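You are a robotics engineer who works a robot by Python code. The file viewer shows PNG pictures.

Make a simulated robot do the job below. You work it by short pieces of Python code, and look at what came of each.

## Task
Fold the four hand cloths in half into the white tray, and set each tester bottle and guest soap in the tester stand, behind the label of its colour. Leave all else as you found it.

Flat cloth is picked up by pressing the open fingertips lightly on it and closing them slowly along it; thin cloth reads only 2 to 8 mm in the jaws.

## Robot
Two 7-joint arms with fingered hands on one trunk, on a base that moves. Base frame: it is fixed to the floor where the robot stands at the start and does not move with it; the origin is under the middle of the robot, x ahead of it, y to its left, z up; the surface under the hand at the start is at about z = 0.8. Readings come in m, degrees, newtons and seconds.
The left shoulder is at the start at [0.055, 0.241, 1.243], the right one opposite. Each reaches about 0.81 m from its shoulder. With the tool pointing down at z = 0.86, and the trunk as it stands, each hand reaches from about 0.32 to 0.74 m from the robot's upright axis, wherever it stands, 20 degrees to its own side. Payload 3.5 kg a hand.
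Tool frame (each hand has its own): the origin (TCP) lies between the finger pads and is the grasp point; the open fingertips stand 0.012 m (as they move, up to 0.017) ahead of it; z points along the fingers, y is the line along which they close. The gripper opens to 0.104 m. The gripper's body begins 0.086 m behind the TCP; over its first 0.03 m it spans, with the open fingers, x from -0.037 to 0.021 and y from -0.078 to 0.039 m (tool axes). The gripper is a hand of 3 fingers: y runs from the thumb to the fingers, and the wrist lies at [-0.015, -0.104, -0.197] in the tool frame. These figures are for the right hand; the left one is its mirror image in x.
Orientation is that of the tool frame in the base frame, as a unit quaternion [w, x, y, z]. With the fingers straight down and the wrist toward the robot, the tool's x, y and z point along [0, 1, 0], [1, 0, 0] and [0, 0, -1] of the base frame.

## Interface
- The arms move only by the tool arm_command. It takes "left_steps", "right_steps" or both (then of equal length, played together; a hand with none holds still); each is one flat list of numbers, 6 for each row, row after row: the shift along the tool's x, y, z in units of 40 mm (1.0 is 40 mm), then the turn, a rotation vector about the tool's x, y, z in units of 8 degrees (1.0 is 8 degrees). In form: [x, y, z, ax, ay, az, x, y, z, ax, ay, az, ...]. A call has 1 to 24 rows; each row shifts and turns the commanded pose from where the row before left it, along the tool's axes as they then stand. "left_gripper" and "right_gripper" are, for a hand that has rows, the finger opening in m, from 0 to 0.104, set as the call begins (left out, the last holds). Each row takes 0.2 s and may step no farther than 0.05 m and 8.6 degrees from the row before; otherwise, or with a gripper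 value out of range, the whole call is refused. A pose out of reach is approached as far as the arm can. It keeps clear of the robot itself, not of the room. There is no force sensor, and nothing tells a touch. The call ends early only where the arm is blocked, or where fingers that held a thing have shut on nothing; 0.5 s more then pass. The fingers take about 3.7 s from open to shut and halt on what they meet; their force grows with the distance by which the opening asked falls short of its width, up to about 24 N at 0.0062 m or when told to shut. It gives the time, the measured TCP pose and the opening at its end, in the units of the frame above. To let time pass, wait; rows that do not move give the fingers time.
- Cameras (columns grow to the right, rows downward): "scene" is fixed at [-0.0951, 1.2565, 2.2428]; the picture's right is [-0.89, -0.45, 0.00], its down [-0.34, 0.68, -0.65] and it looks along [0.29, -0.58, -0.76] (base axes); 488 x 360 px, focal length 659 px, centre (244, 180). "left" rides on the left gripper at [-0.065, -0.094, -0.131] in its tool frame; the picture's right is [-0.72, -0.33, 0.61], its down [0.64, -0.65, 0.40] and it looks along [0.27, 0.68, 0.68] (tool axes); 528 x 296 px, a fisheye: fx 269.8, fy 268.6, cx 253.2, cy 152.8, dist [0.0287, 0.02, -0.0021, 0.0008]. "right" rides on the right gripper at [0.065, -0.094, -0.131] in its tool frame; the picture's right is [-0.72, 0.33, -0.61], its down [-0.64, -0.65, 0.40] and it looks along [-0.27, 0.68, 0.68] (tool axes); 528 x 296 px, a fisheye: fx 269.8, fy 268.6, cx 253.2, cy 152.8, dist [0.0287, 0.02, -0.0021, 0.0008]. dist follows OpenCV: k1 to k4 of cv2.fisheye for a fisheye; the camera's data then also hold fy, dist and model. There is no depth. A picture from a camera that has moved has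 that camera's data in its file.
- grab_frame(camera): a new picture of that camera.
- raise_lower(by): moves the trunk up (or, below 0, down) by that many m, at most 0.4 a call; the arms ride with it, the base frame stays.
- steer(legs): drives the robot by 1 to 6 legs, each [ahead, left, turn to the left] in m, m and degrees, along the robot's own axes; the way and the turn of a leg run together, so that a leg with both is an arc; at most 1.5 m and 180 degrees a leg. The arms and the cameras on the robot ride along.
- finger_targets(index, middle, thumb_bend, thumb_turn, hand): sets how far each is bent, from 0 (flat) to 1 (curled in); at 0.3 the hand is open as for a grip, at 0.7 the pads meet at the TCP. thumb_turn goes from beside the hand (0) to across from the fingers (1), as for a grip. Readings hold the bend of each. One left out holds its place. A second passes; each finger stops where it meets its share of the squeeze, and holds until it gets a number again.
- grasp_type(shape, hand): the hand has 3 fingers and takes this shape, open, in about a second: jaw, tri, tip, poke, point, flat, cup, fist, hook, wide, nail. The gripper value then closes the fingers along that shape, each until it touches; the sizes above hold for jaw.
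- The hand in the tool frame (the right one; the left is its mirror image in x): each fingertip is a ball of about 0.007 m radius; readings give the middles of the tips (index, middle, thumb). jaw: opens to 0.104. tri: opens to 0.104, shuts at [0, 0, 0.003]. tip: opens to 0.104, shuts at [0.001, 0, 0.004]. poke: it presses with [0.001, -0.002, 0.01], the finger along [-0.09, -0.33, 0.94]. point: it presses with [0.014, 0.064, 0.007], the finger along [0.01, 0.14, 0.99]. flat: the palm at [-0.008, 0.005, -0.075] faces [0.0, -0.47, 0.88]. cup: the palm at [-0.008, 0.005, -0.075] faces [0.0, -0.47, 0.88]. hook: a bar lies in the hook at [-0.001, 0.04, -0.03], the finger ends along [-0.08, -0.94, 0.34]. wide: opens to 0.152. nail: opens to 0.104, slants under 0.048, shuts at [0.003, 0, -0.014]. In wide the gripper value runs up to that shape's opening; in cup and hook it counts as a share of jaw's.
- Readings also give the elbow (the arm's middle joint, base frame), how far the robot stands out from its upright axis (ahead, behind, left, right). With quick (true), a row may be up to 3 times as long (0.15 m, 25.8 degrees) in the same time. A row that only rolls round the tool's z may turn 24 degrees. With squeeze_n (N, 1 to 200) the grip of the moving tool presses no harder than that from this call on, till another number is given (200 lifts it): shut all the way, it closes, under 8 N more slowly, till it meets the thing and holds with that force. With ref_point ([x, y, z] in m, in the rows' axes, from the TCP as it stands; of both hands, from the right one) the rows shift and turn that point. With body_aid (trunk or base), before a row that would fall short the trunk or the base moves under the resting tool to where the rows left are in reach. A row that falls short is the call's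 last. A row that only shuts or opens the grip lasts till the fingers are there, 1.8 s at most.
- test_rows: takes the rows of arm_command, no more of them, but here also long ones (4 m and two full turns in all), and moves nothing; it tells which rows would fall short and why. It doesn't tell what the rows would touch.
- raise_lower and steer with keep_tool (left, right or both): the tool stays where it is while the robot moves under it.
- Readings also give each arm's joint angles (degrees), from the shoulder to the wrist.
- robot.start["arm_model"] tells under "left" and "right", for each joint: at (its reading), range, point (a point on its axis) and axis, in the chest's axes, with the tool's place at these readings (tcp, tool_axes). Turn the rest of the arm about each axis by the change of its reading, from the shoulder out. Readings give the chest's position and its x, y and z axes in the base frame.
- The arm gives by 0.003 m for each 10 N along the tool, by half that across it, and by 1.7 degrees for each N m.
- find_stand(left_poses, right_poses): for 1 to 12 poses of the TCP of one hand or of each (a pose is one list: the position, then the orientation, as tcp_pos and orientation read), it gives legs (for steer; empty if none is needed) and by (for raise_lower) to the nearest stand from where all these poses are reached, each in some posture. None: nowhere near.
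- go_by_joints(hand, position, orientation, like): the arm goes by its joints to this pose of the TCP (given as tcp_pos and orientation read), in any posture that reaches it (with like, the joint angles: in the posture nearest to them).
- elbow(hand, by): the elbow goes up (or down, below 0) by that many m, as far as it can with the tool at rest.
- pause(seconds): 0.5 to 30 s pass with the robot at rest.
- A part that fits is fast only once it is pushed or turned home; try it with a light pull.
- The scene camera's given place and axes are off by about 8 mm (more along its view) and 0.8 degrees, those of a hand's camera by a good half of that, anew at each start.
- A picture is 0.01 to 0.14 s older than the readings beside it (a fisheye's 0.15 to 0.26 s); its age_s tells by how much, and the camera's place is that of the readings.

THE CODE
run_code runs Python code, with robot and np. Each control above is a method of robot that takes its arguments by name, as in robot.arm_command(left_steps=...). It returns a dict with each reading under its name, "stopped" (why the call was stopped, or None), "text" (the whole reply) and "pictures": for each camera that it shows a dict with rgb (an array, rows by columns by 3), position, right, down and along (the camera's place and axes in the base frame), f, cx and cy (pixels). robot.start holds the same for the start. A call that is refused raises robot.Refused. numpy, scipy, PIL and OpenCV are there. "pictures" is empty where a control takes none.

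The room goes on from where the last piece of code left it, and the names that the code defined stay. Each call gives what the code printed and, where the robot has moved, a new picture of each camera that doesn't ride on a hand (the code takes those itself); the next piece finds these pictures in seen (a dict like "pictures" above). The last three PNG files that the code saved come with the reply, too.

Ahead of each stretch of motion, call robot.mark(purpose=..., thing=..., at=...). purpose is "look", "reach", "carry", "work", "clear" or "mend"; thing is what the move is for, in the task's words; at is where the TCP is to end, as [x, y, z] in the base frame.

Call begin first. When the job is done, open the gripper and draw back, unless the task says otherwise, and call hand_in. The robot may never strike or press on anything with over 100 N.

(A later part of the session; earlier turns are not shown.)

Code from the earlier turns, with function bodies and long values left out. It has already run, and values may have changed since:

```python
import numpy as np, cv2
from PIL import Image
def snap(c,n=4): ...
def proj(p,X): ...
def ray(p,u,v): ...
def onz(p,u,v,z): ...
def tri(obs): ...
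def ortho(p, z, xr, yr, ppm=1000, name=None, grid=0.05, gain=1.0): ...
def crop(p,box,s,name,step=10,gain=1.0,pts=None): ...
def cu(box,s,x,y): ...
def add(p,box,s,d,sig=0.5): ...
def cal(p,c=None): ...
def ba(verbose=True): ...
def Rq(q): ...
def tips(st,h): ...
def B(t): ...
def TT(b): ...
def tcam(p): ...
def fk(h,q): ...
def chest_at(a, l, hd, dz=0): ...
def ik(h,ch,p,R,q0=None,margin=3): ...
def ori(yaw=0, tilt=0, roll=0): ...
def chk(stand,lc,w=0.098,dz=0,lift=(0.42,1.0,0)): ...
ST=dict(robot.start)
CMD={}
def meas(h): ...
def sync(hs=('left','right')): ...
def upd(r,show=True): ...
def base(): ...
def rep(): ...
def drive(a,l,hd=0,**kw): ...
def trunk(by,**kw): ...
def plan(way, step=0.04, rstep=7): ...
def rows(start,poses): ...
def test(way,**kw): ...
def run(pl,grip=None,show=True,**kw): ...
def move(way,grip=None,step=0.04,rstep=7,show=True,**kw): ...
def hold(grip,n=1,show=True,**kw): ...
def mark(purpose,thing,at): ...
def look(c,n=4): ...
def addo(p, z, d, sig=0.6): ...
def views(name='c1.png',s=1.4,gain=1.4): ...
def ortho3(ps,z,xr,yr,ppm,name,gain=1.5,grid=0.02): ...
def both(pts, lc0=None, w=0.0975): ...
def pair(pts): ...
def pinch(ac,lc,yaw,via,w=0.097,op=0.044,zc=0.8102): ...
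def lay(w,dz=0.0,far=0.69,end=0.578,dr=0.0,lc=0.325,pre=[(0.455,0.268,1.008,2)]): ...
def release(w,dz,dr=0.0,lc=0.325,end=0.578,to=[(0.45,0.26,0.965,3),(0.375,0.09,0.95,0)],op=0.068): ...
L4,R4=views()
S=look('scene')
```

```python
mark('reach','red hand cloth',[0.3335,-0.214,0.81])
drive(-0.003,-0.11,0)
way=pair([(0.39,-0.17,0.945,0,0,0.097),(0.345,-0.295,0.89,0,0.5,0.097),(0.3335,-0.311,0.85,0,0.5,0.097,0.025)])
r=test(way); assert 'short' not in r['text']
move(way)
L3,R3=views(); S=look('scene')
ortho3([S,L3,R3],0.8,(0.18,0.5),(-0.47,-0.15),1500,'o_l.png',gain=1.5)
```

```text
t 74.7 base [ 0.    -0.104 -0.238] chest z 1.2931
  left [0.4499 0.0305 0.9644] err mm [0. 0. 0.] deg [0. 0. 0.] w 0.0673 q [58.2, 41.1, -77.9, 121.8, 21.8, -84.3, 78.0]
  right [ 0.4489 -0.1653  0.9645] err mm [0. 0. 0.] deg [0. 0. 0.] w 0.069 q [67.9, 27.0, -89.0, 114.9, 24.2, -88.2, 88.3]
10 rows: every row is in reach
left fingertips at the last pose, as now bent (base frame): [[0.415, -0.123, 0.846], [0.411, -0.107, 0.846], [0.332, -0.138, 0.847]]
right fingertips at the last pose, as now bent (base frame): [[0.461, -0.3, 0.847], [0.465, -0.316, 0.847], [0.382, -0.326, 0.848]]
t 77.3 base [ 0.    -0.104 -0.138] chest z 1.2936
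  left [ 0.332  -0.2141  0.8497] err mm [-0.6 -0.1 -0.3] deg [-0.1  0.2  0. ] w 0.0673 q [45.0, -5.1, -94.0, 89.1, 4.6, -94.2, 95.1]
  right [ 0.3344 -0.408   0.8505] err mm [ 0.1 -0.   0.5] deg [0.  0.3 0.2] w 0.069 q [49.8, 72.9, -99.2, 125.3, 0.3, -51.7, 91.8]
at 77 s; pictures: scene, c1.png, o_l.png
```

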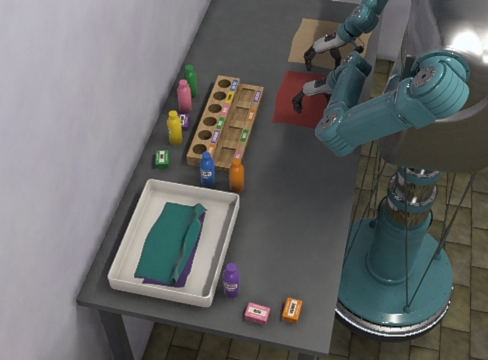

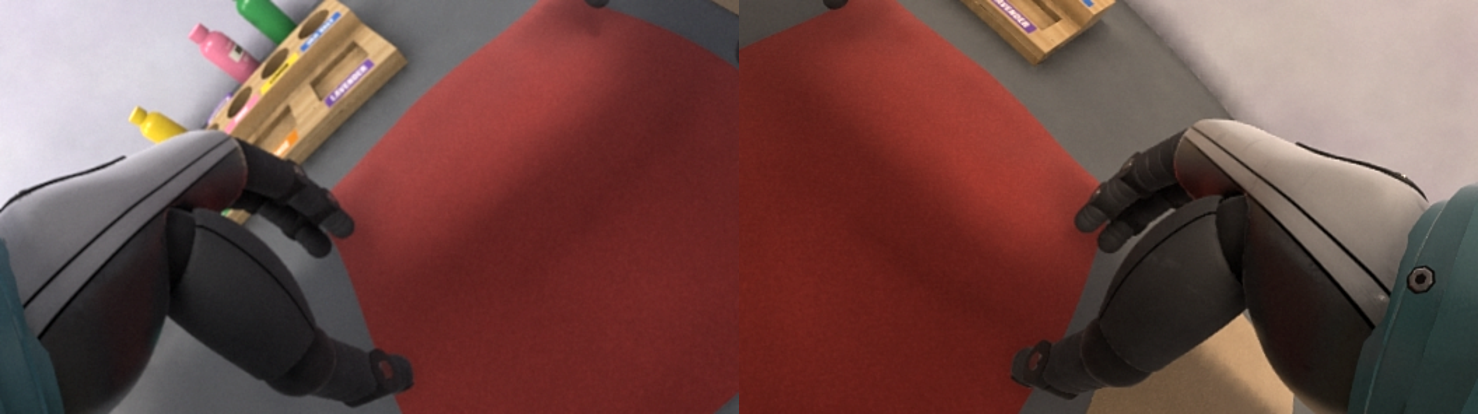

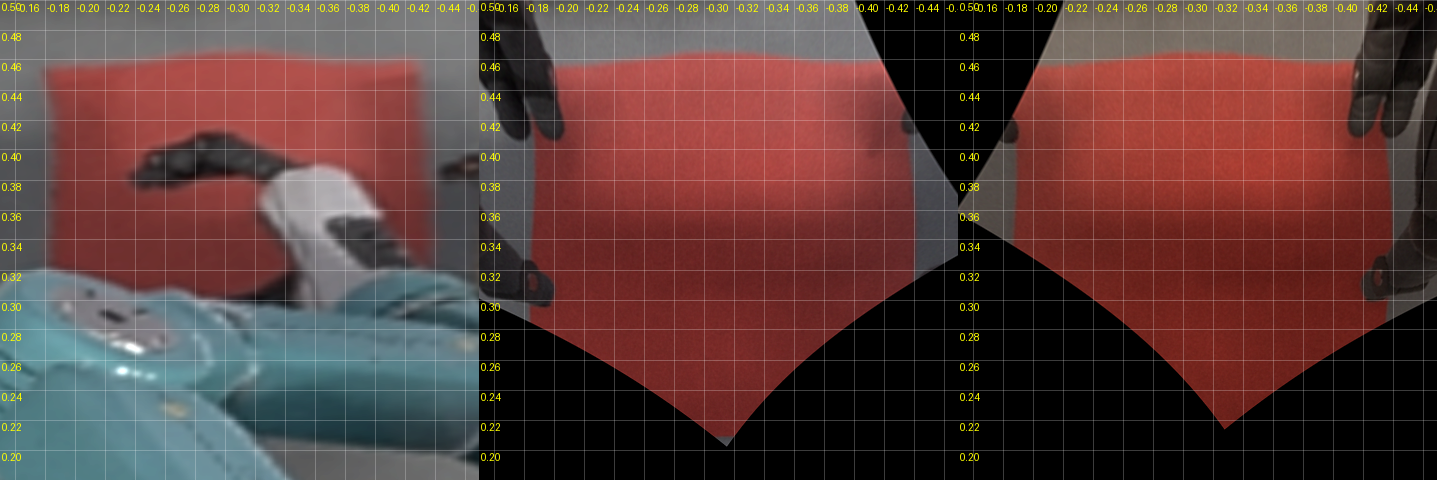

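```python
move(pair([(0.3335,-0.313,0.822,0,0.5,0.097,0.02),(0.3335,-0.313,0.8097,0,0.5,0.097,0.007)]))
print(ST['left_fingertips'],ST['right_fingertips'])
mark('work','red hand cloth',[0.3335,-0.216,0.81])
hold({'left':0.035,'right':0.035},n=1)
print(ST['left_fingertips'],ST['right_fingertips'])
L3,R3=views(); S=look('scene')
ortho3([S,L3,R3],0.8,(0.18,0.5),(-0.47,-0.15),1500,'o_l.png',gain=1.5)
```

```text
t 78.6 base [ 0.    -0.104 -0.138] chest z 1.2933
  left [ 0.3331 -0.2159  0.8121] err mm [0.5 0.1 2.4] deg [-0.2 -0.3  0. ] w 0.0673 q [39.3, -5.9, -92.6, 81.6, -1.6, -87.9, 93.3]
  right [ 0.3355 -0.4104  0.8123] err mm [ 1.1 -0.4  2.6] deg [-0.2 -0.3  0.2] w 0.0685 q [45.4, 68.7, -99.4, 117.8, -6.0, -48.9, 96.6]
[[-0.0068, 0.0407, 0.0035], [0.0112, 0.0419, 0.0032], [-0.0007, -0.0424, 0.0035]] [[0.0054, 0.0403, 0.0038], [-0.0109, 0.0399, 0.0035], [0.0004, -0.0421, 0.0027]]
STOPPED: stopped in row 1 (left hand): the held thing left the tool; the commanded pose is now the measured one
time_s: 80.7
left_tcp_pos: [0.374, -0.1317, 0.8131]
left_orientation: [0.003, 0.614, 0.79, 0.0]
left_gripper_width: 0.0374
left_shape: jaw
left_bend: [0.54, 0.56, 0.55, 1.0]
left_fingertips: [[-0.0068, 0.0272, 0.0041], [0.0116, 0.0251, 0.0032], [-0.0001, -0.0282, 0.0032]]
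left_joint angles: [39.2, -6.1, -92.5, 81.8, -1.5, -88.1, 93.3]
left_elbow: [0.191, 0.124, 1.049]
right_tcp_pos: [0.4234, -0.3178, 0.8128]
right_orientation: [0.001, 0.612, 0.791, -0.001]
right_gripper_width: 0.0357
right_shape: jaw
right_bend: [0.55, 0.56, 0.56, 1.0]
right_fingertips: [[0.0059, 0.0275, 0.0039], [-0.011, 0.0253, 0.0038], [0.0002, -0.0269, 0.0023]]
right_joint angles: [45.6, 68.8, -99.3, 118.1, -5.4, -49.0, 96.2]
right_elbow: [0.272, -0.568, 1.187]
left joints allow a turn about the tool's z of: [90.0, -10.0]
right joints allow a turn about the tool's z of: [120.0, -60.0]
trunk travel left (down, up): [-0.387, 0.367]
robot x, y, heading: [0.025, -0.1013, 13.7]
stands out: [0.4, 0.24, 0.3, 0.58]
chest position: [0.0478, -0.0961, 1.2931]
chest axes: [[0.9695, 0.2355, -0.0682], [-0.2361, 0.9717, -0.0001], [0.0662, 0.0162, 0.9977]]
stopped in row 1 (left hand): the held thing left the tool; the commanded pose is now the measured one
t 80.7 base [ 0.    -0.104 -0.138] chest z 1.2931
  left [ 0.3316 -0.2173  0.8131] err mm [-1.  -1.3  3.4] deg [-0.3 -0.2 -0. ] w 0.0374 q [39.2, -6.1, -92.5, 81.8, -1.5, -88.1, 93.3]
  right [ 0.3351 -0.4098  0.8128] err mm [0.8 0.2 3.1] deg [-0.2  0.   0.2] w 0.0357 q [45.6, 68.8, -99.3, 118.1, -5.4, -49.0, 96.2]
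Traceback (most recent call last):
  File "code40", line 5, in <module>
    hold({'left':0.035,'right':0.035},n=1)
    ~~~~^^^^^^^^^^^^^^^^^^^^^^^^^^^^^^^^^^
  File "code10", line 69, in hold
    def hold(grip,n=1,show=True,**kw): return run({h:[CMD[h]]*n for h in grip},grip,show,**kw)
                                              ~~~^^^^^^^^^^^^^^^^^^^^^^^^^^^^^^^^^^^^^^^^^^^^^
  File "code10", line 65, in run
    if r.get('stopped'): print(r['text']); rep(); sync(list(pl)); raise RuntimeError('stopped')
                                                                  ^^^^^^^^^^^^^^^^^^^^^^^^^^^^^
RuntimeError: stopped
at 81 s; pictures: scene
```

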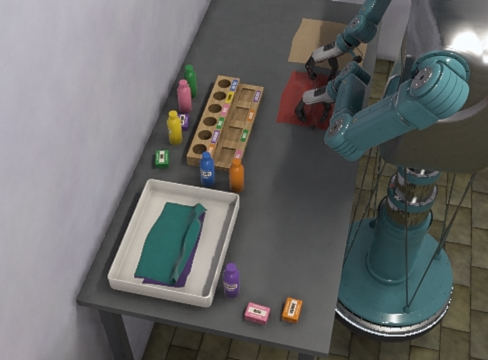

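```python
L3,R3=views(); S=look('scene')
ortho3([S,L3,R3],0.8,(0.18,0.5),(-0.47,-0.15),1500,'o_l.png',gain=1.5)
upd(robot.grab_frame(camera='scene'))
```

```text
t 80.7 base [ 0.    -0.104 -0.138] chest z 1.2931
  left [ 0.3316 -0.2173  0.8131] err mm [0. 0. 0.] deg [0. 0. 0.] w 0.0374 q [39.2, -6.1, -92.5, 81.8, -1.5, -88.1, 93.3]
  right [ 0.3351 -0.4098  0.8128] err mm [0. 0. 0.] deg [0. 0. 0.] w 0.0357 q [45.6, 68.8, -99.3, 118.1, -5.4, -49.0, 96.2]
at 81 s; pictures: c1.png, o_l.png
```

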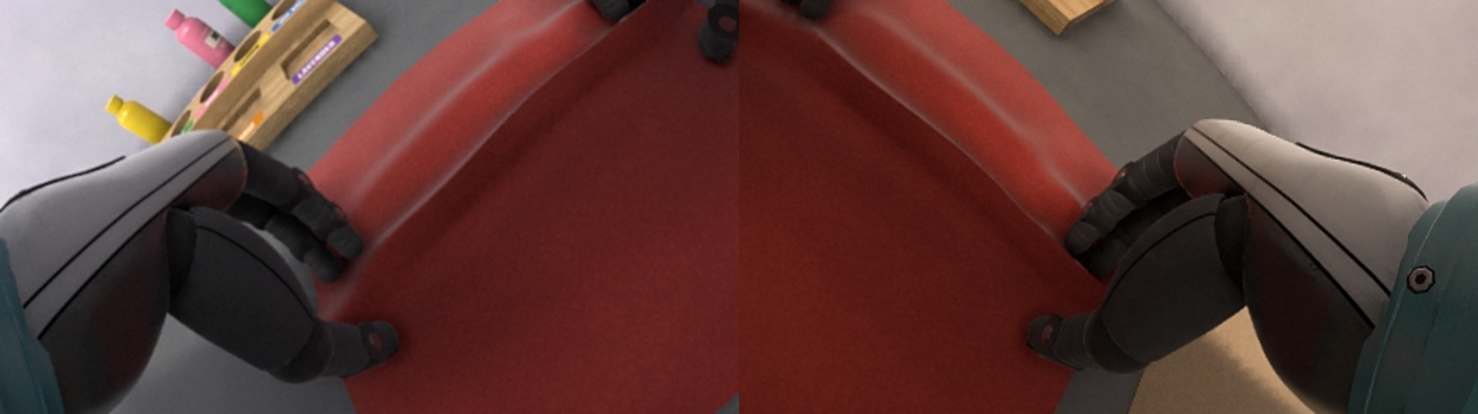

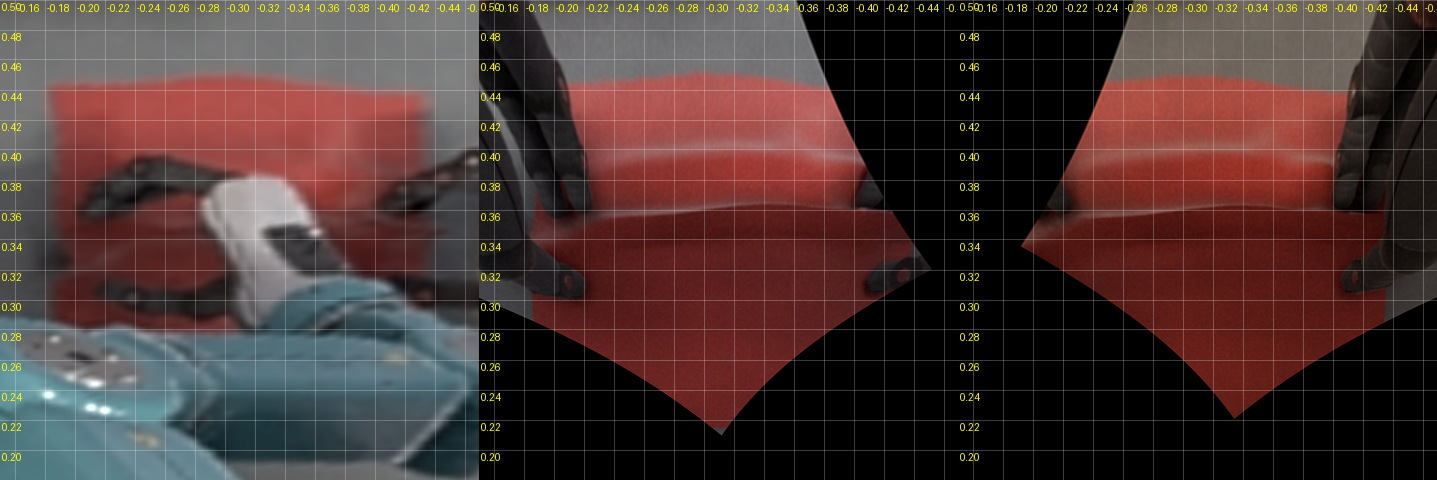

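```python
def sweep(targets,n,grip):
    # straight to targets in n rows while the fingers close
    pl={h:[(CMD[h][0]+(np.array(p)-CMD[h][0])*np.array([(i+1)/n,(i+1)/n,1]),R) for i in range(n)] for h,(p,R) in targets.items()}
    try: run(pl,grip=grip)
    except RuntimeError: return False
    return True
R_=ori(0.5,0.7)
ok=sweep({'left':([0.3316-0.023,-0.2165,0.8100],R_),'right':([0.3351-0.023,-0.4098,0.8100],R_)},9,{'left':0,'right':0})
print(ok,ST['left_fingertips'],ST['right_fingertips'])
L3,R3=views(); S=look('scene')
ortho3([S,L3,R3],0.8,(0.18,0.5),(-0.47,-0.15),1500,'o_l.png',gain=1.5)
upd(robot.grab_frame(camera='scene'))
```

```text
STOPPED: stopped in row 9 (right hand): the held thing left the tool; the commanded pose is now the measured one
time_s: 83.7
left_tcp_pos: [0.3547, -0.1362, 0.8132]
left_orientation: [0.011, 0.611, 0.791, 0.008]
left_gripper_width: 0.006
left_shape: jaw
left_bend: [0.63, 0.64, 0.7, 1.0]
left_fingertips: [[-0.0079, 0.0162, 0.0036], [0.0087, 0.0153, 0.0018], [-0.0002, 0.0044, 0.0015]]
left_joint angles: [34.7, -5.7, -91.7, 84.2, -7.5, -90.3, 92.7]
left_elbow: [0.171, 0.121, 1.037]
right_tcp_pos: [0.4022, -0.3229, 0.8134]
right_orientation: [0.006, 0.612, 0.791, 0.008]
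right_gripper_width: 0.0
right_shape: jaw
right_bend: [0.69, 0.71, 0.32, 1.0]
right_fingertips: [[0.0066, 0.0048, 0.005], [-0.0107, 0.0041, 0.0037], [-0.0014, -0.0045, 0.0036]]
right_joint angles: [41.8, 70.5, -99.3, 120.8, -11.6, -50.6, 99.8]
right_elbow: [0.261, -0.575, 1.189]
left joints allow a turn about the tool's z of: [90.0, -10.0]
right joints allow a turn about the tool's z of: [110.0, -310.0]
trunk travel left (down, up): [-0.388, 0.366]
robot x, y, heading: [0.0249, -0.1013, 13.6]
stands out: [0.37, 0.24, 0.3, 0.58]
chest position: [0.0473, -0.0962, 1.2938]
chest axes: [[0.9695, 0.2354, -0.0676], [-0.2359, 0.9718, -0.0001], [0.0657, 0.0161, 0.9977]]
stopped in row 9 (right hand): the held thing left the tool; the commanded pose is now the measured one
t 83.7 base [-0.    -0.104 -0.238] chest z 1.2938
  left [ 0.3118 -0.2171  0.8132] err mm [ 3.2 -0.6  3.2] deg [-0.4 -0.8  0.3] w 0.006 q [34.7, -5.7, -91.7, 84.2, -7.5, -90.3, 92.7]
  right [ 0.3133 -0.4097  0.8134] err mm [1.2 0.1 3.4] deg [ 0.  -0.4  0.2] w 0.0 q [41.8, 70.5, -99.3, 120.8, -11.6, -50.6, 99.8]
False [[-0.0079, 0.0162, 0.0036], [0.0087, 0.0153, 0.0018], [-0.0002, 0.0044, 0.0015]] [[0.0066, 0.0048, 0.005], [-0.0107, 0.0041, 0.0037], [-0.0014, -0.0045, 0.0036]]
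t 83.7 base [-0.    -0.104 -0.238] chest z 1.2938
  left [ 0.3118 -0.2171  0.8132] err mm [0. 0. 0.] deg [0. 0. 0.] w 0.006 q [34.7, -5.7, -91.7, 84.2, -7.5, -90.3, 92.7]
  right [ 0.3133 -0.4097  0.8134] err mm [0. 0. 0.] deg [0. 0. 0.] w 0.0 q [41.8, 70.5, -99.3, 120.8, -11.6, -50.6, 99.8]
at 84 s; pictures: scene, c1.png, o_l.png
```

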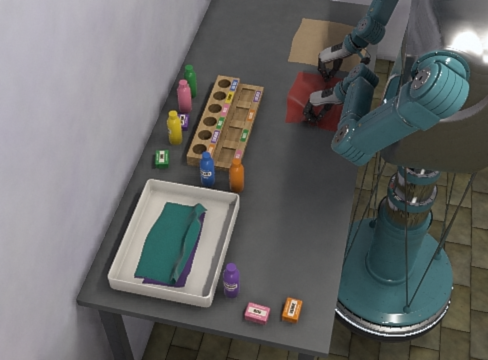

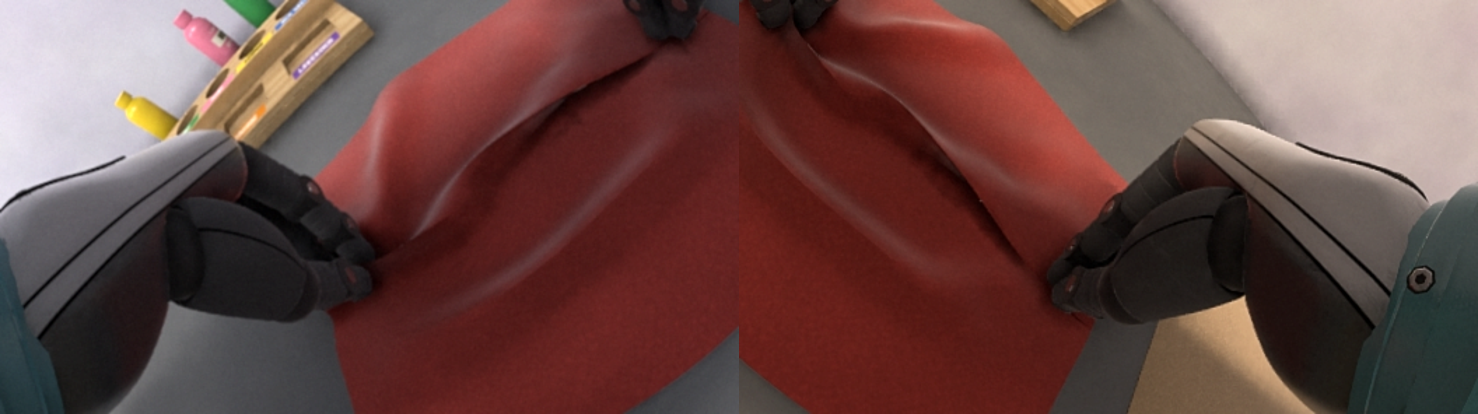

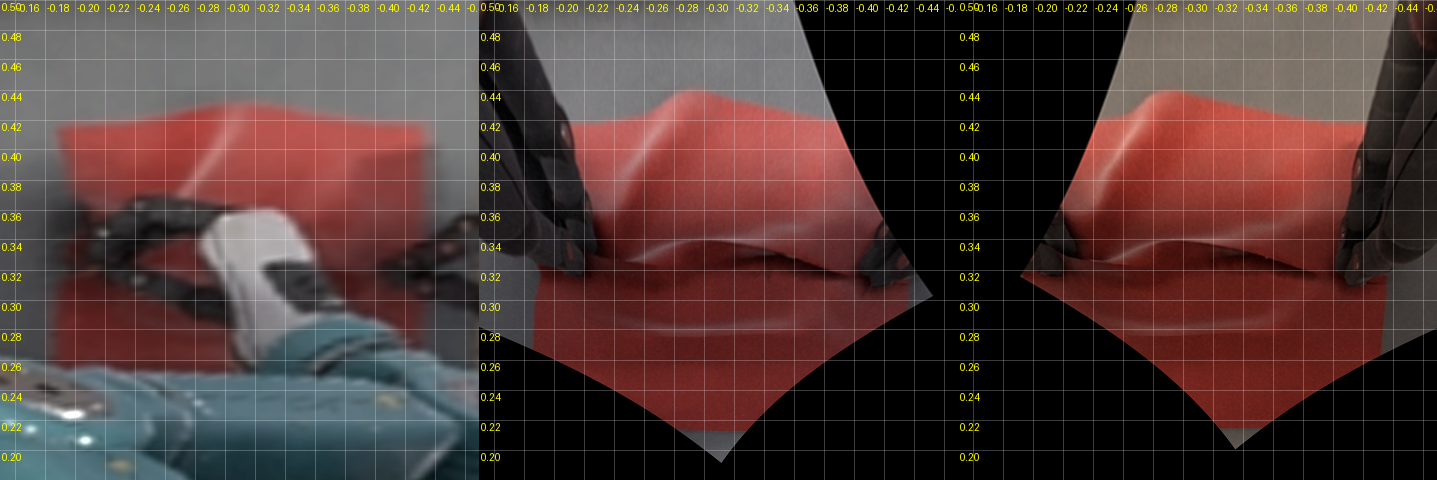

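```python
L3=look('left',8); R3=look('right',8)
a=crop(L3,(430,0,528,70),7,None,gain=2.5,step=0); b=crop(R3,(0,0,98,70),7,None,gain=2.5,step=0)
Image.fromarray(np.hstack([np.array(a),np.array(b)])).save('c1.png')
a=crop(L3,(210,150,320,260),6,None,gain=2.5,step=0); b=crop(R3,(170,150,280,260),6,None,gain=2.5,step=0)
Image.fromarray(np.hstack([np.array(a),np.array(b)])).save('c2.png')
```

```text
at 84 s; pictures: c1.png, c2.png
```

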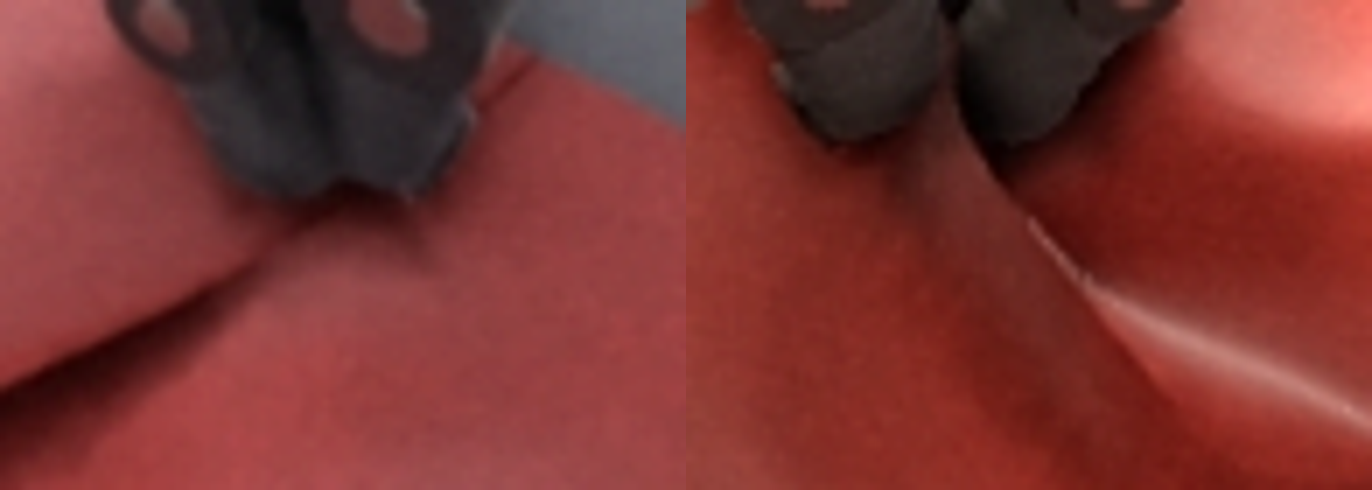

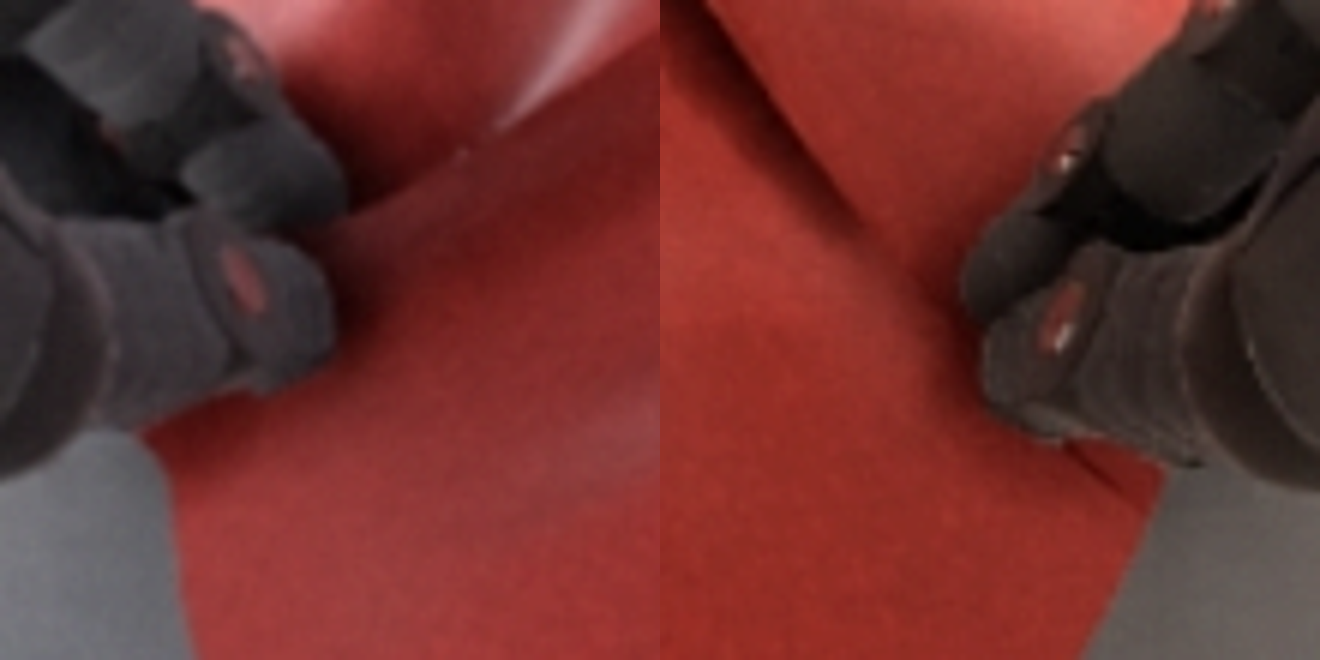

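```python
mark('mend','red hand cloth',[0.314,-0.41,0.81])
pl=plan({'right':[([0.3135,-0.41,0.838],ori(0.5),0.008)]})
pl['right']+= [pl['right'][-1]]*5
run(pl,grip={'right':0.07})
print(ST['right_fingertips'],ST['right_bend'])
L3=look('left',8); R3=look('right',8); S=look('scene')
ortho3([S,L3,R3],0.802,(0.18,0.5),(-0.47,-0.15),1500,'o_l.png',gain=1.5)
a=crop(L3,(328,0,528,160),3.5,None,gain=2.2,step=0); b=crop(R3,(100,120,300,280),3.5,None,gain=2.2,step=0)
Image.fromarray(np.hstack([np.array(a),np.array(b)])).save('c2.png')
```

```text
t 85.9 base [ 0.    -0.104 -0.138] chest z 1.294
  left [ 0.3121 -0.2173  0.8131] err mm [ 0.3 -0.2 -0.1] deg [-0.1  0.1 -0.1] w 0.0057 q [34.7, -5.7, -91.7, 84.2, -7.4, -90.3, 92.7]
  right [ 0.3138 -0.4105  0.8365] err mm [ 0.3 -0.5 -1.5] deg [0.3 0.1 0.2] w 0.0676 q [44.2, 73.6, -98.4, 125.1, -6.0, -51.0, 95.6]
[[0.0059, 0.0424, 0.0035], [-0.0113, 0.0421, 0.0037], [-0.0003, -0.0424, 0.0029]] [0.43, 0.43, 0.46, 0.99]
at 86 s; pictures: scene, o_l.png, c2.png
```

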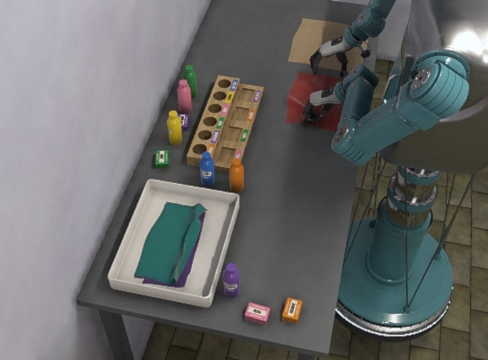

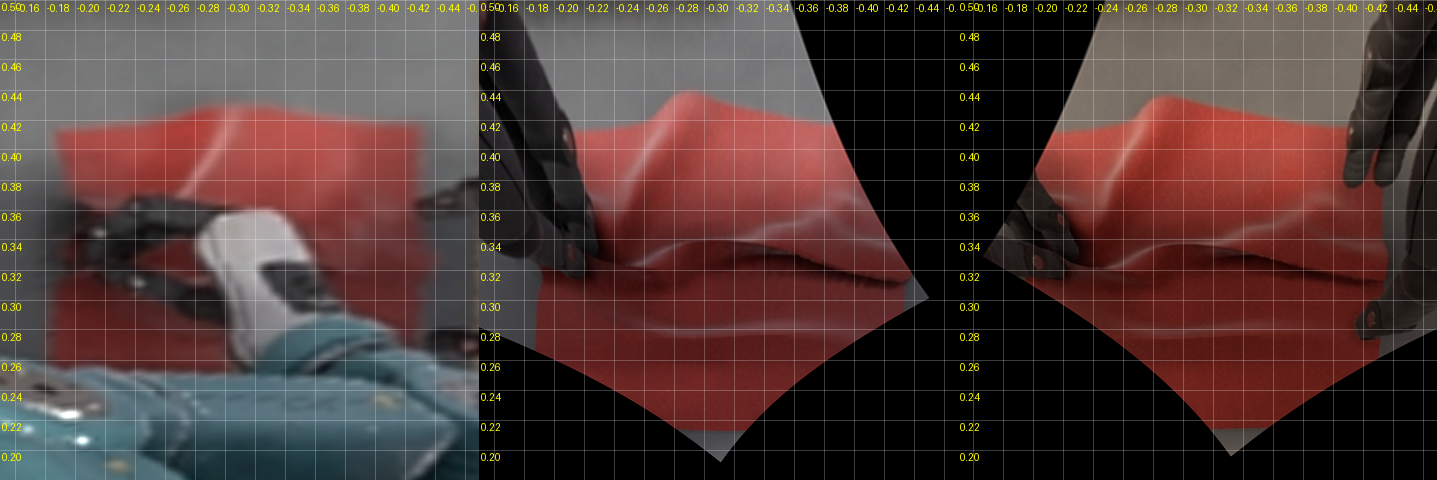

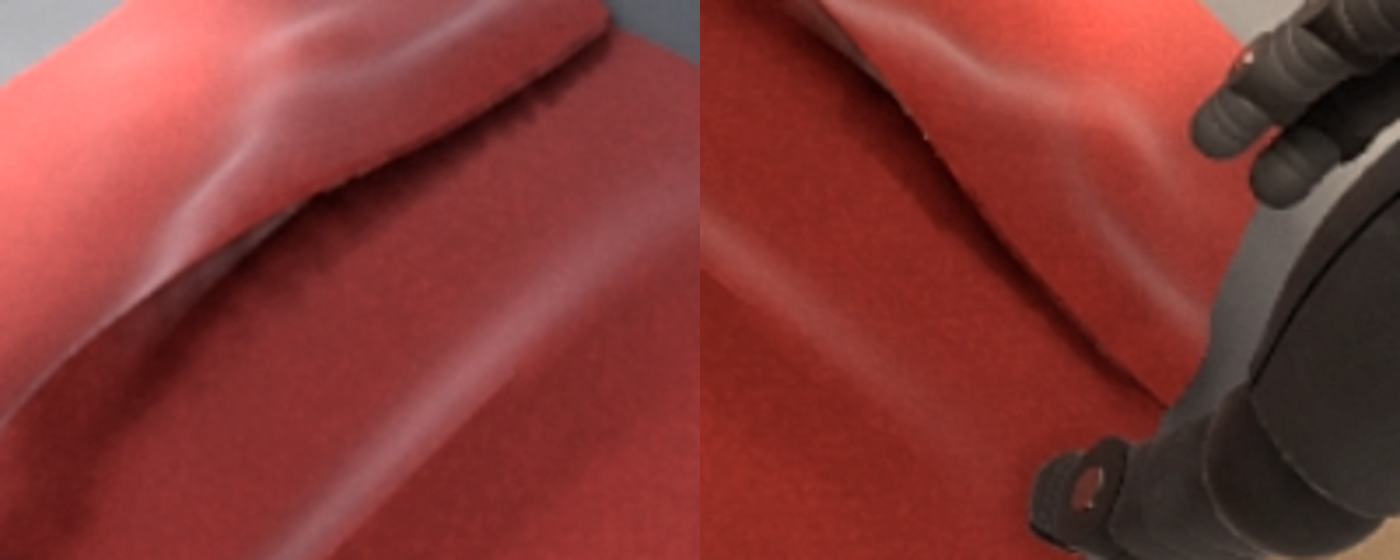

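```python
move({'right':[([0.314,-0.407,0.820],ori(0.5,0.8),0.012),([0.314,-0.407,0.8102],ori(0.5,0.8),0.006)]})
print(ST['right_fingertips'])
try: hold({'right':0.104},n=1)
except RuntimeError: pass
print(ST['right_fingertips'],ST['right_bend'])
def rview(lc=-0.31):
    global L3,R3,S
    L3=look('left',4); R3=look('right',4); S=look('scene')
    ortho3([S,L3,R3],0.802,(0.17,0.49),(lc-0.16,lc+0.16),1500,'o_l.png',gain=1.5)
    a=crop(L3,(328,0,528,160),3.5,None,gain=2.2,step=0); b=crop(R3,(100,136,300,296),3.5,None,gain=2.2,step=0)
    Image.fromarray(np.hstack([np.array(a),np.array(b)])).save('c2.png')
rview()
```

```text
t 87.0 base [ 0.    -0.104 -0.238] chest z 1.2941
  left [ 0.3119 -0.2172  0.8133] err mm [ 0.1 -0.1  0.1] deg [-0.1  0.1 -0.1] w 0.0057 q [34.7, -5.7, -91.7, 84.2, -7.4, -90.2, 92.7]
  right [ 0.3151 -0.4076  0.8117] err mm [ 1.1 -0.6  1.5] deg [-0.2  0.1  0.2] w 0.0675 q [41.1, 69.8, -98.2, 120.3, -10.5, -50.9, 98.7]
[[0.0059, 0.0424, 0.0035], [-0.0116, 0.0416, 0.0038], [-0.0003, -0.0424, 0.0029]]
t 92.1 base [ 0.    -0.104 -0.138] chest z 1.294
  left [ 0.312  -0.2171  0.8131] err mm [ 0.2 -0.  -0.1] deg [-0.1  0.1 -0.1] w 0.0057 q [34.7, -5.7, -91.7, 84.2, -7.4, -90.2, 92.7]
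  right [ 0.316  -0.4074  0.8111] err mm [ 2.  -0.4  0.9] deg [-0.2 -0.2  0.2] w 0.0914 q [41.0, 69.7, -98.1, 120.1, -11.0, -50.7, 99.0]
[[0.0056, 0.0581, 0.0037], [-0.0105, 0.0588, 0.0037], [0.0015, -0.0552, 0.0019]] [0.31, 0.3, 0.38, 0.97]
at 99 s; pictures: scene, o_l.png, c2.png
```

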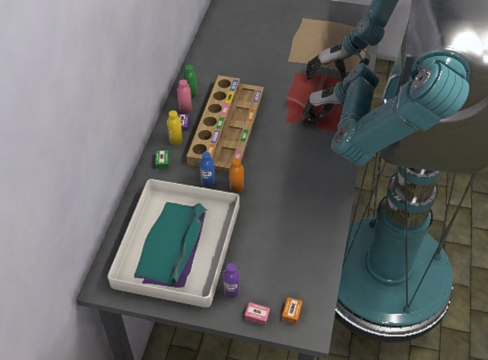

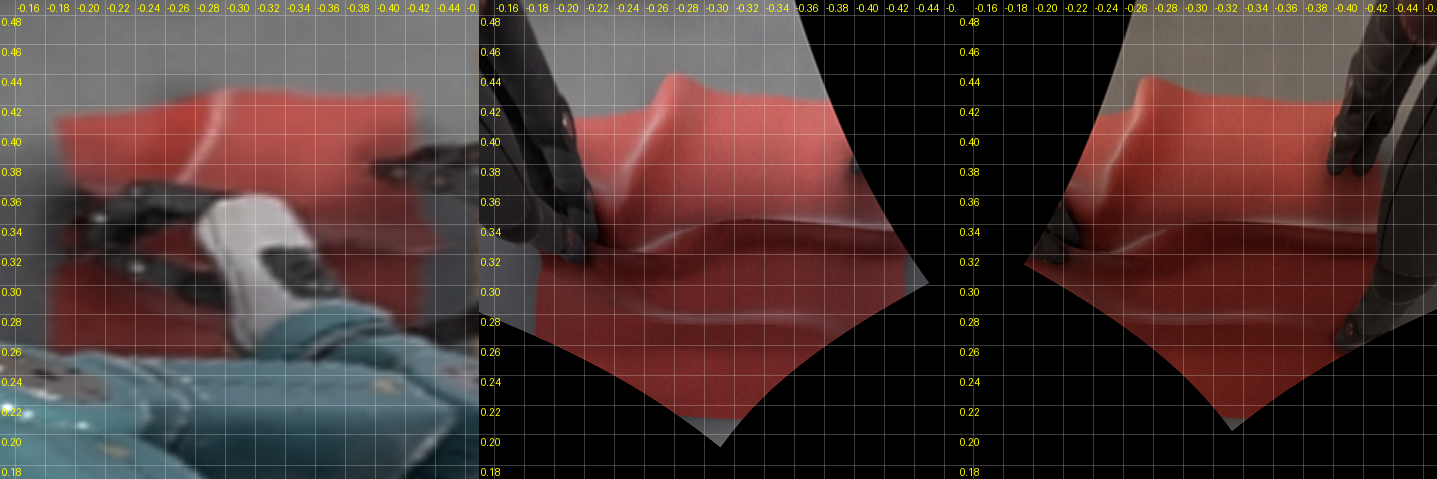

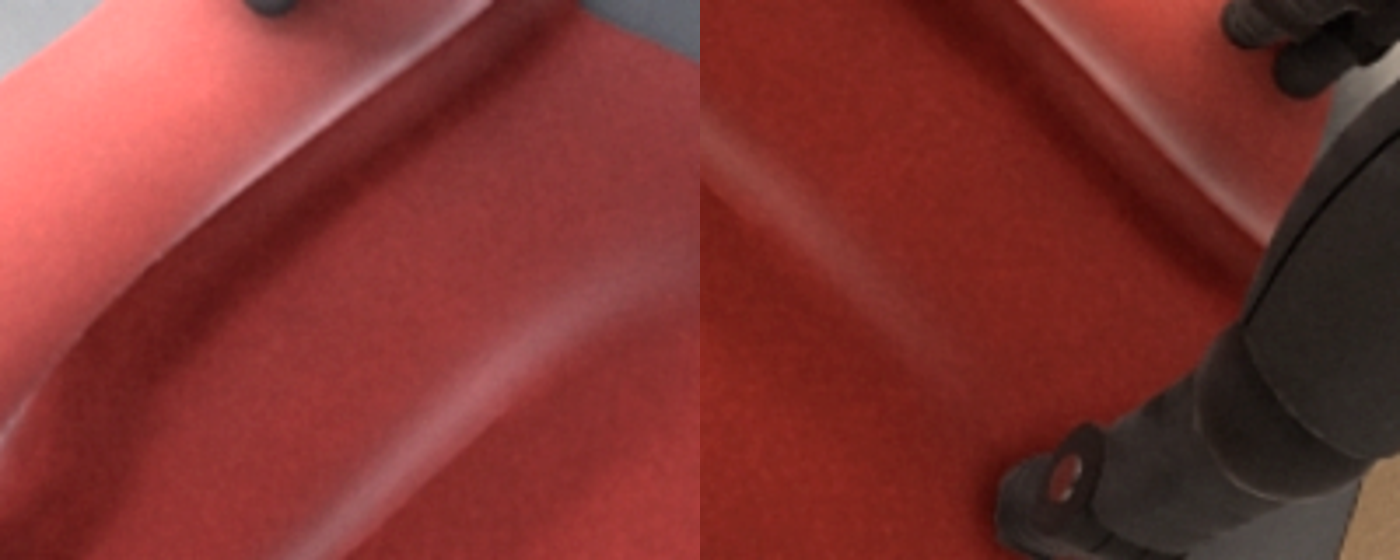

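```python
R_=ori(0.5,1.5)
pl=plan({'right':[([0.315,-0.409,0.821],R_,0.006)]}); pl['right']+=[pl['right'][-1]]*1
run(pl,show=False)
pl=plan({'right':[([0.315,-0.409,0.8205],R_,0.0001),([0.315,-0.409,0.8098],R_,0.004)]})
run(pl,grip={'right':0.046})
print(ST['right_fingertips'],ST['right_bend'])
rview()
```

```text
t 102.6 base [ 0.    -0.104 -0.238] chest z 1.2942
  left [ 0.3118 -0.217   0.8134] err mm [-0.1  0.1  0.2] deg [-0.1  0.1 -0.1] w 0.0057 q [34.7, -5.7, -91.7, 84.1, -7.4, -90.2, 92.7]
  right [ 0.3159 -0.409   0.8127] err mm [ 0.9 -0.   2.9] deg [-0.2  0.2 -0. ] w 0.0459 q [40.4, 70.1, -97.5, 120.3, -11.4, -50.7, 99.3]
[[0.006, 0.0307, 0.004], [-0.0122, 0.0296, 0.0043], [-0.0013, -0.0309, 0.0026]] [0.52, 0.52, 0.52, 1.0]
at 103 s; pictures: scene, o_l.png, c2.png
```

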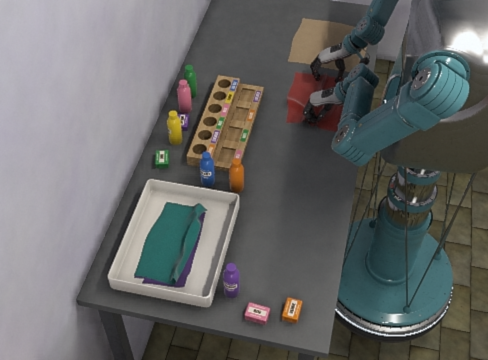

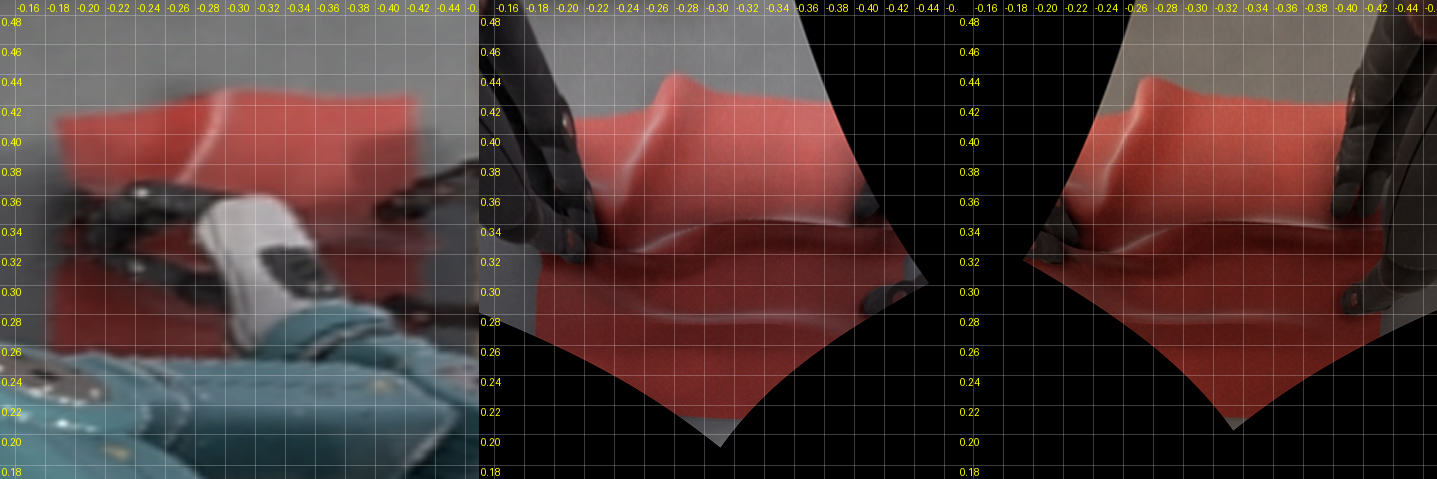

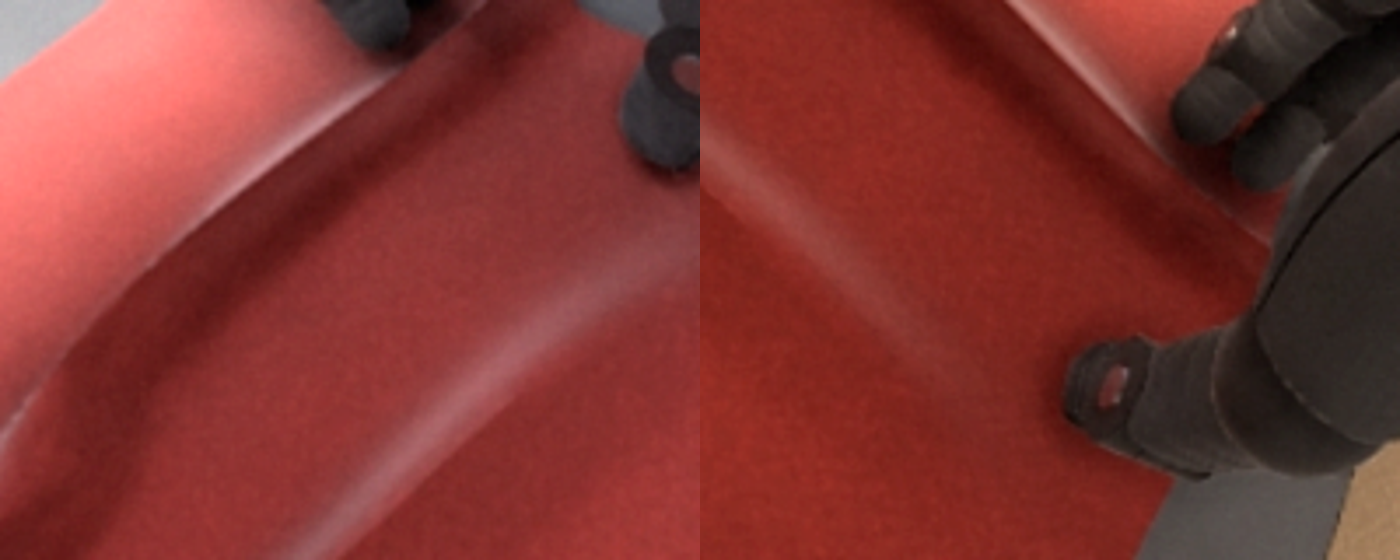

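```python
mark('work','red hand cloth',[0.338,-0.409,0.81])
ok=sweep({'right':([0.339,-0.409,0.8098],R_)},8,{'right':0})
print(ok,ST['right_fingertips'],ST['right_bend'])
rview()
upd(robot.grab_frame(camera='scene'));print(ST['right_fingertips'],ST['right_bend'])
```

```text
t 104.9 base [ 0.    -0.104 -0.138] chest z 1.294
  left [ 0.3119 -0.2169  0.8132] err mm [0.  0.2 0. ] deg [-0.1  0.1 -0.1] w 0.0057 q [34.7, -5.7, -91.7, 84.2, -7.4, -90.2, 92.7]
  right [ 0.3408 -0.4085  0.8123] err mm [1.8 0.5 2.5] deg [-0.2  0.2  0. ] w 0.0203 q [42.8, 68.1, -96.3, 117.2, -6.8, -49.0, 96.2]
True [[0.0063, 0.0, 0.004], [-0.0114, 0.0017, 0.0039], [-0.001, -0.042, 0.0032]] [0.71, 0.71, 0.52, 1.0]
t 104.9 base [ 0.    -0.104 -0.138] chest z 1.294
  left [ 0.3119 -0.2169  0.8132] err mm [0.  0.2 0. ] deg [-0.1  0.1 -0.1] w 0.0057 q [34.7, -5.7, -91.7, 84.2, -7.4, -90.2, 92.7]
  right [ 0.3408 -0.4085  0.8123] err mm [1.8 0.5 2.5] deg [-0.2  0.2  0. ] w 0.0203 q [42.8, 68.1, -96.3, 117.2, -6.8, -49.0, 96.2]
[[0.0063, 0.0, 0.004], [-0.0114, 0.0017, 0.0039], [-0.001, -0.042, 0.0032]] [0.71, 0.71, 0.52, 1.0]
at 106 s; pictures: scene, o_l.png, c2.png
```

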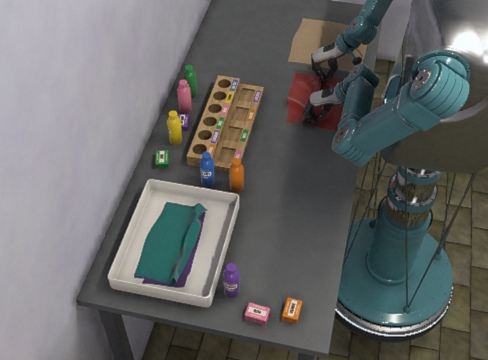

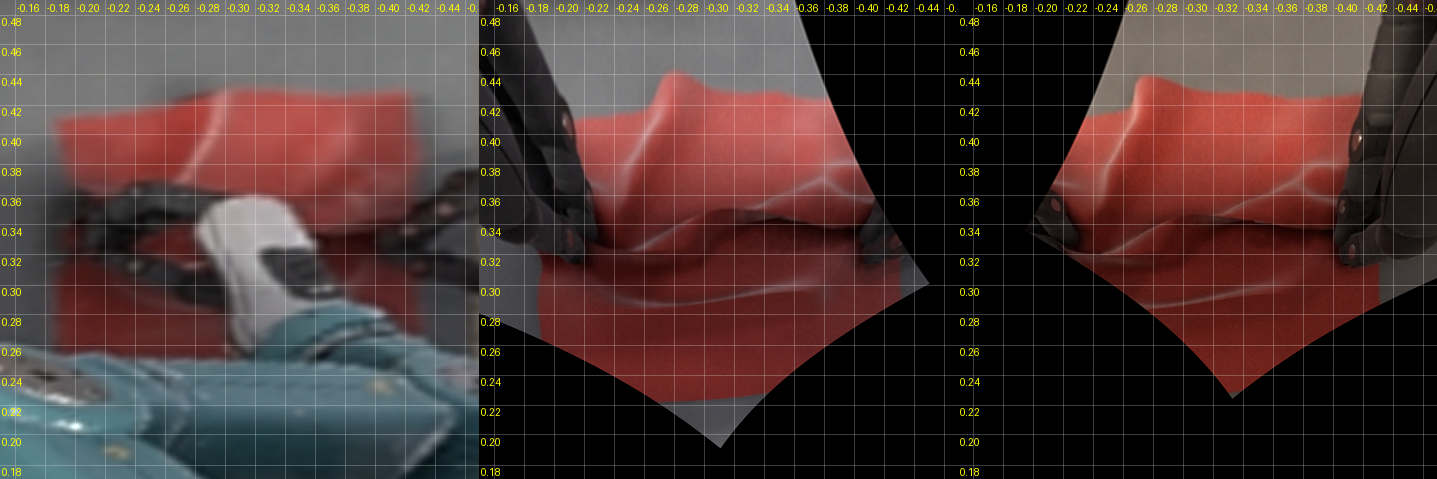

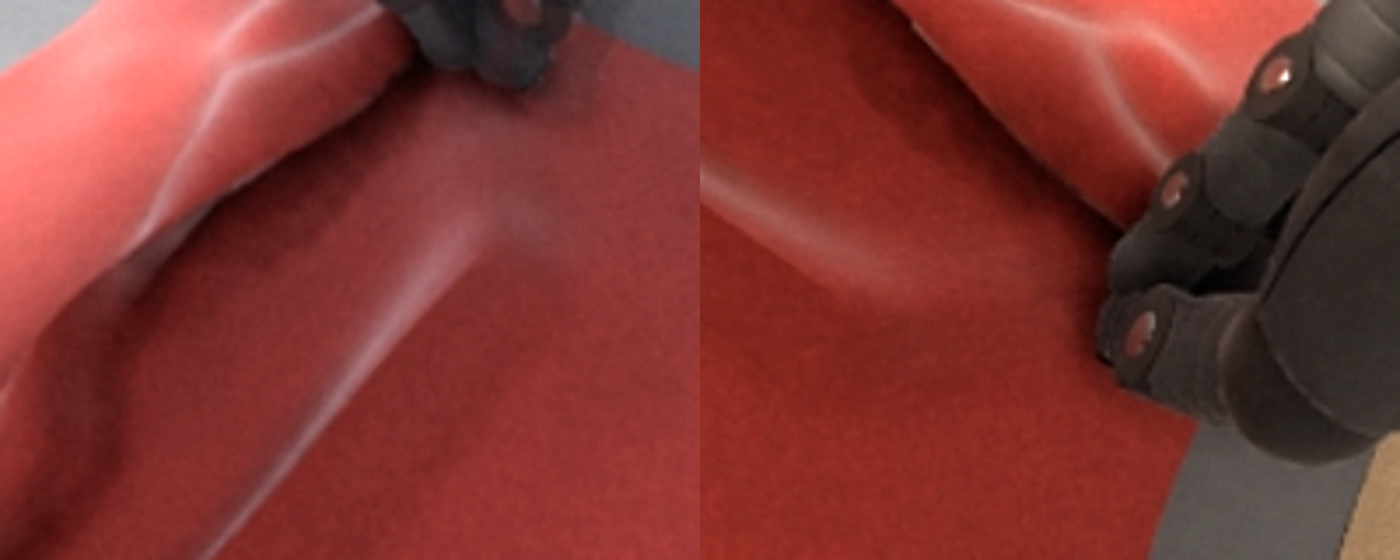

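```python
mark('mend','red hand cloth',[0.336,-0.409,0.81])
R_=ori(0.5,0.5)
ok=sweep({'right':([0.337,-0.409,0.8103],R_)},12,{'right':0.07})
print(ok,ST['right_fingertips'],ST['right_bend'])
rview()
```

```text
t 108.2 base [ 0.    -0.104 -0.138] chest z 1.294
  left [ 0.3121 -0.2172  0.8132] err mm [ 0.3 -0.1  0. ] deg [-0.1  0.1 -0.1] w 0.0057 q [34.7, -5.7, -91.7, 84.2, -7.4, -90.2, 92.7]
  right [ 0.3409 -0.4092  0.8118] err mm [ 3.9 -0.2  1.5] deg [-0.1 -0.5 -0.1] w 0.0362 q [42.9, 68.1, -96.2, 117.1, -6.2, -48.9, 95.9]
True [[0.0064, 0.0236, 0.0044], [-0.0112, 0.029, 0.0044], [0.0011, -0.0196, 0.002]] [0.57, 0.53, 0.59, 1.0]
at 108 s; pictures: scene, o_l.png, c2.png
```

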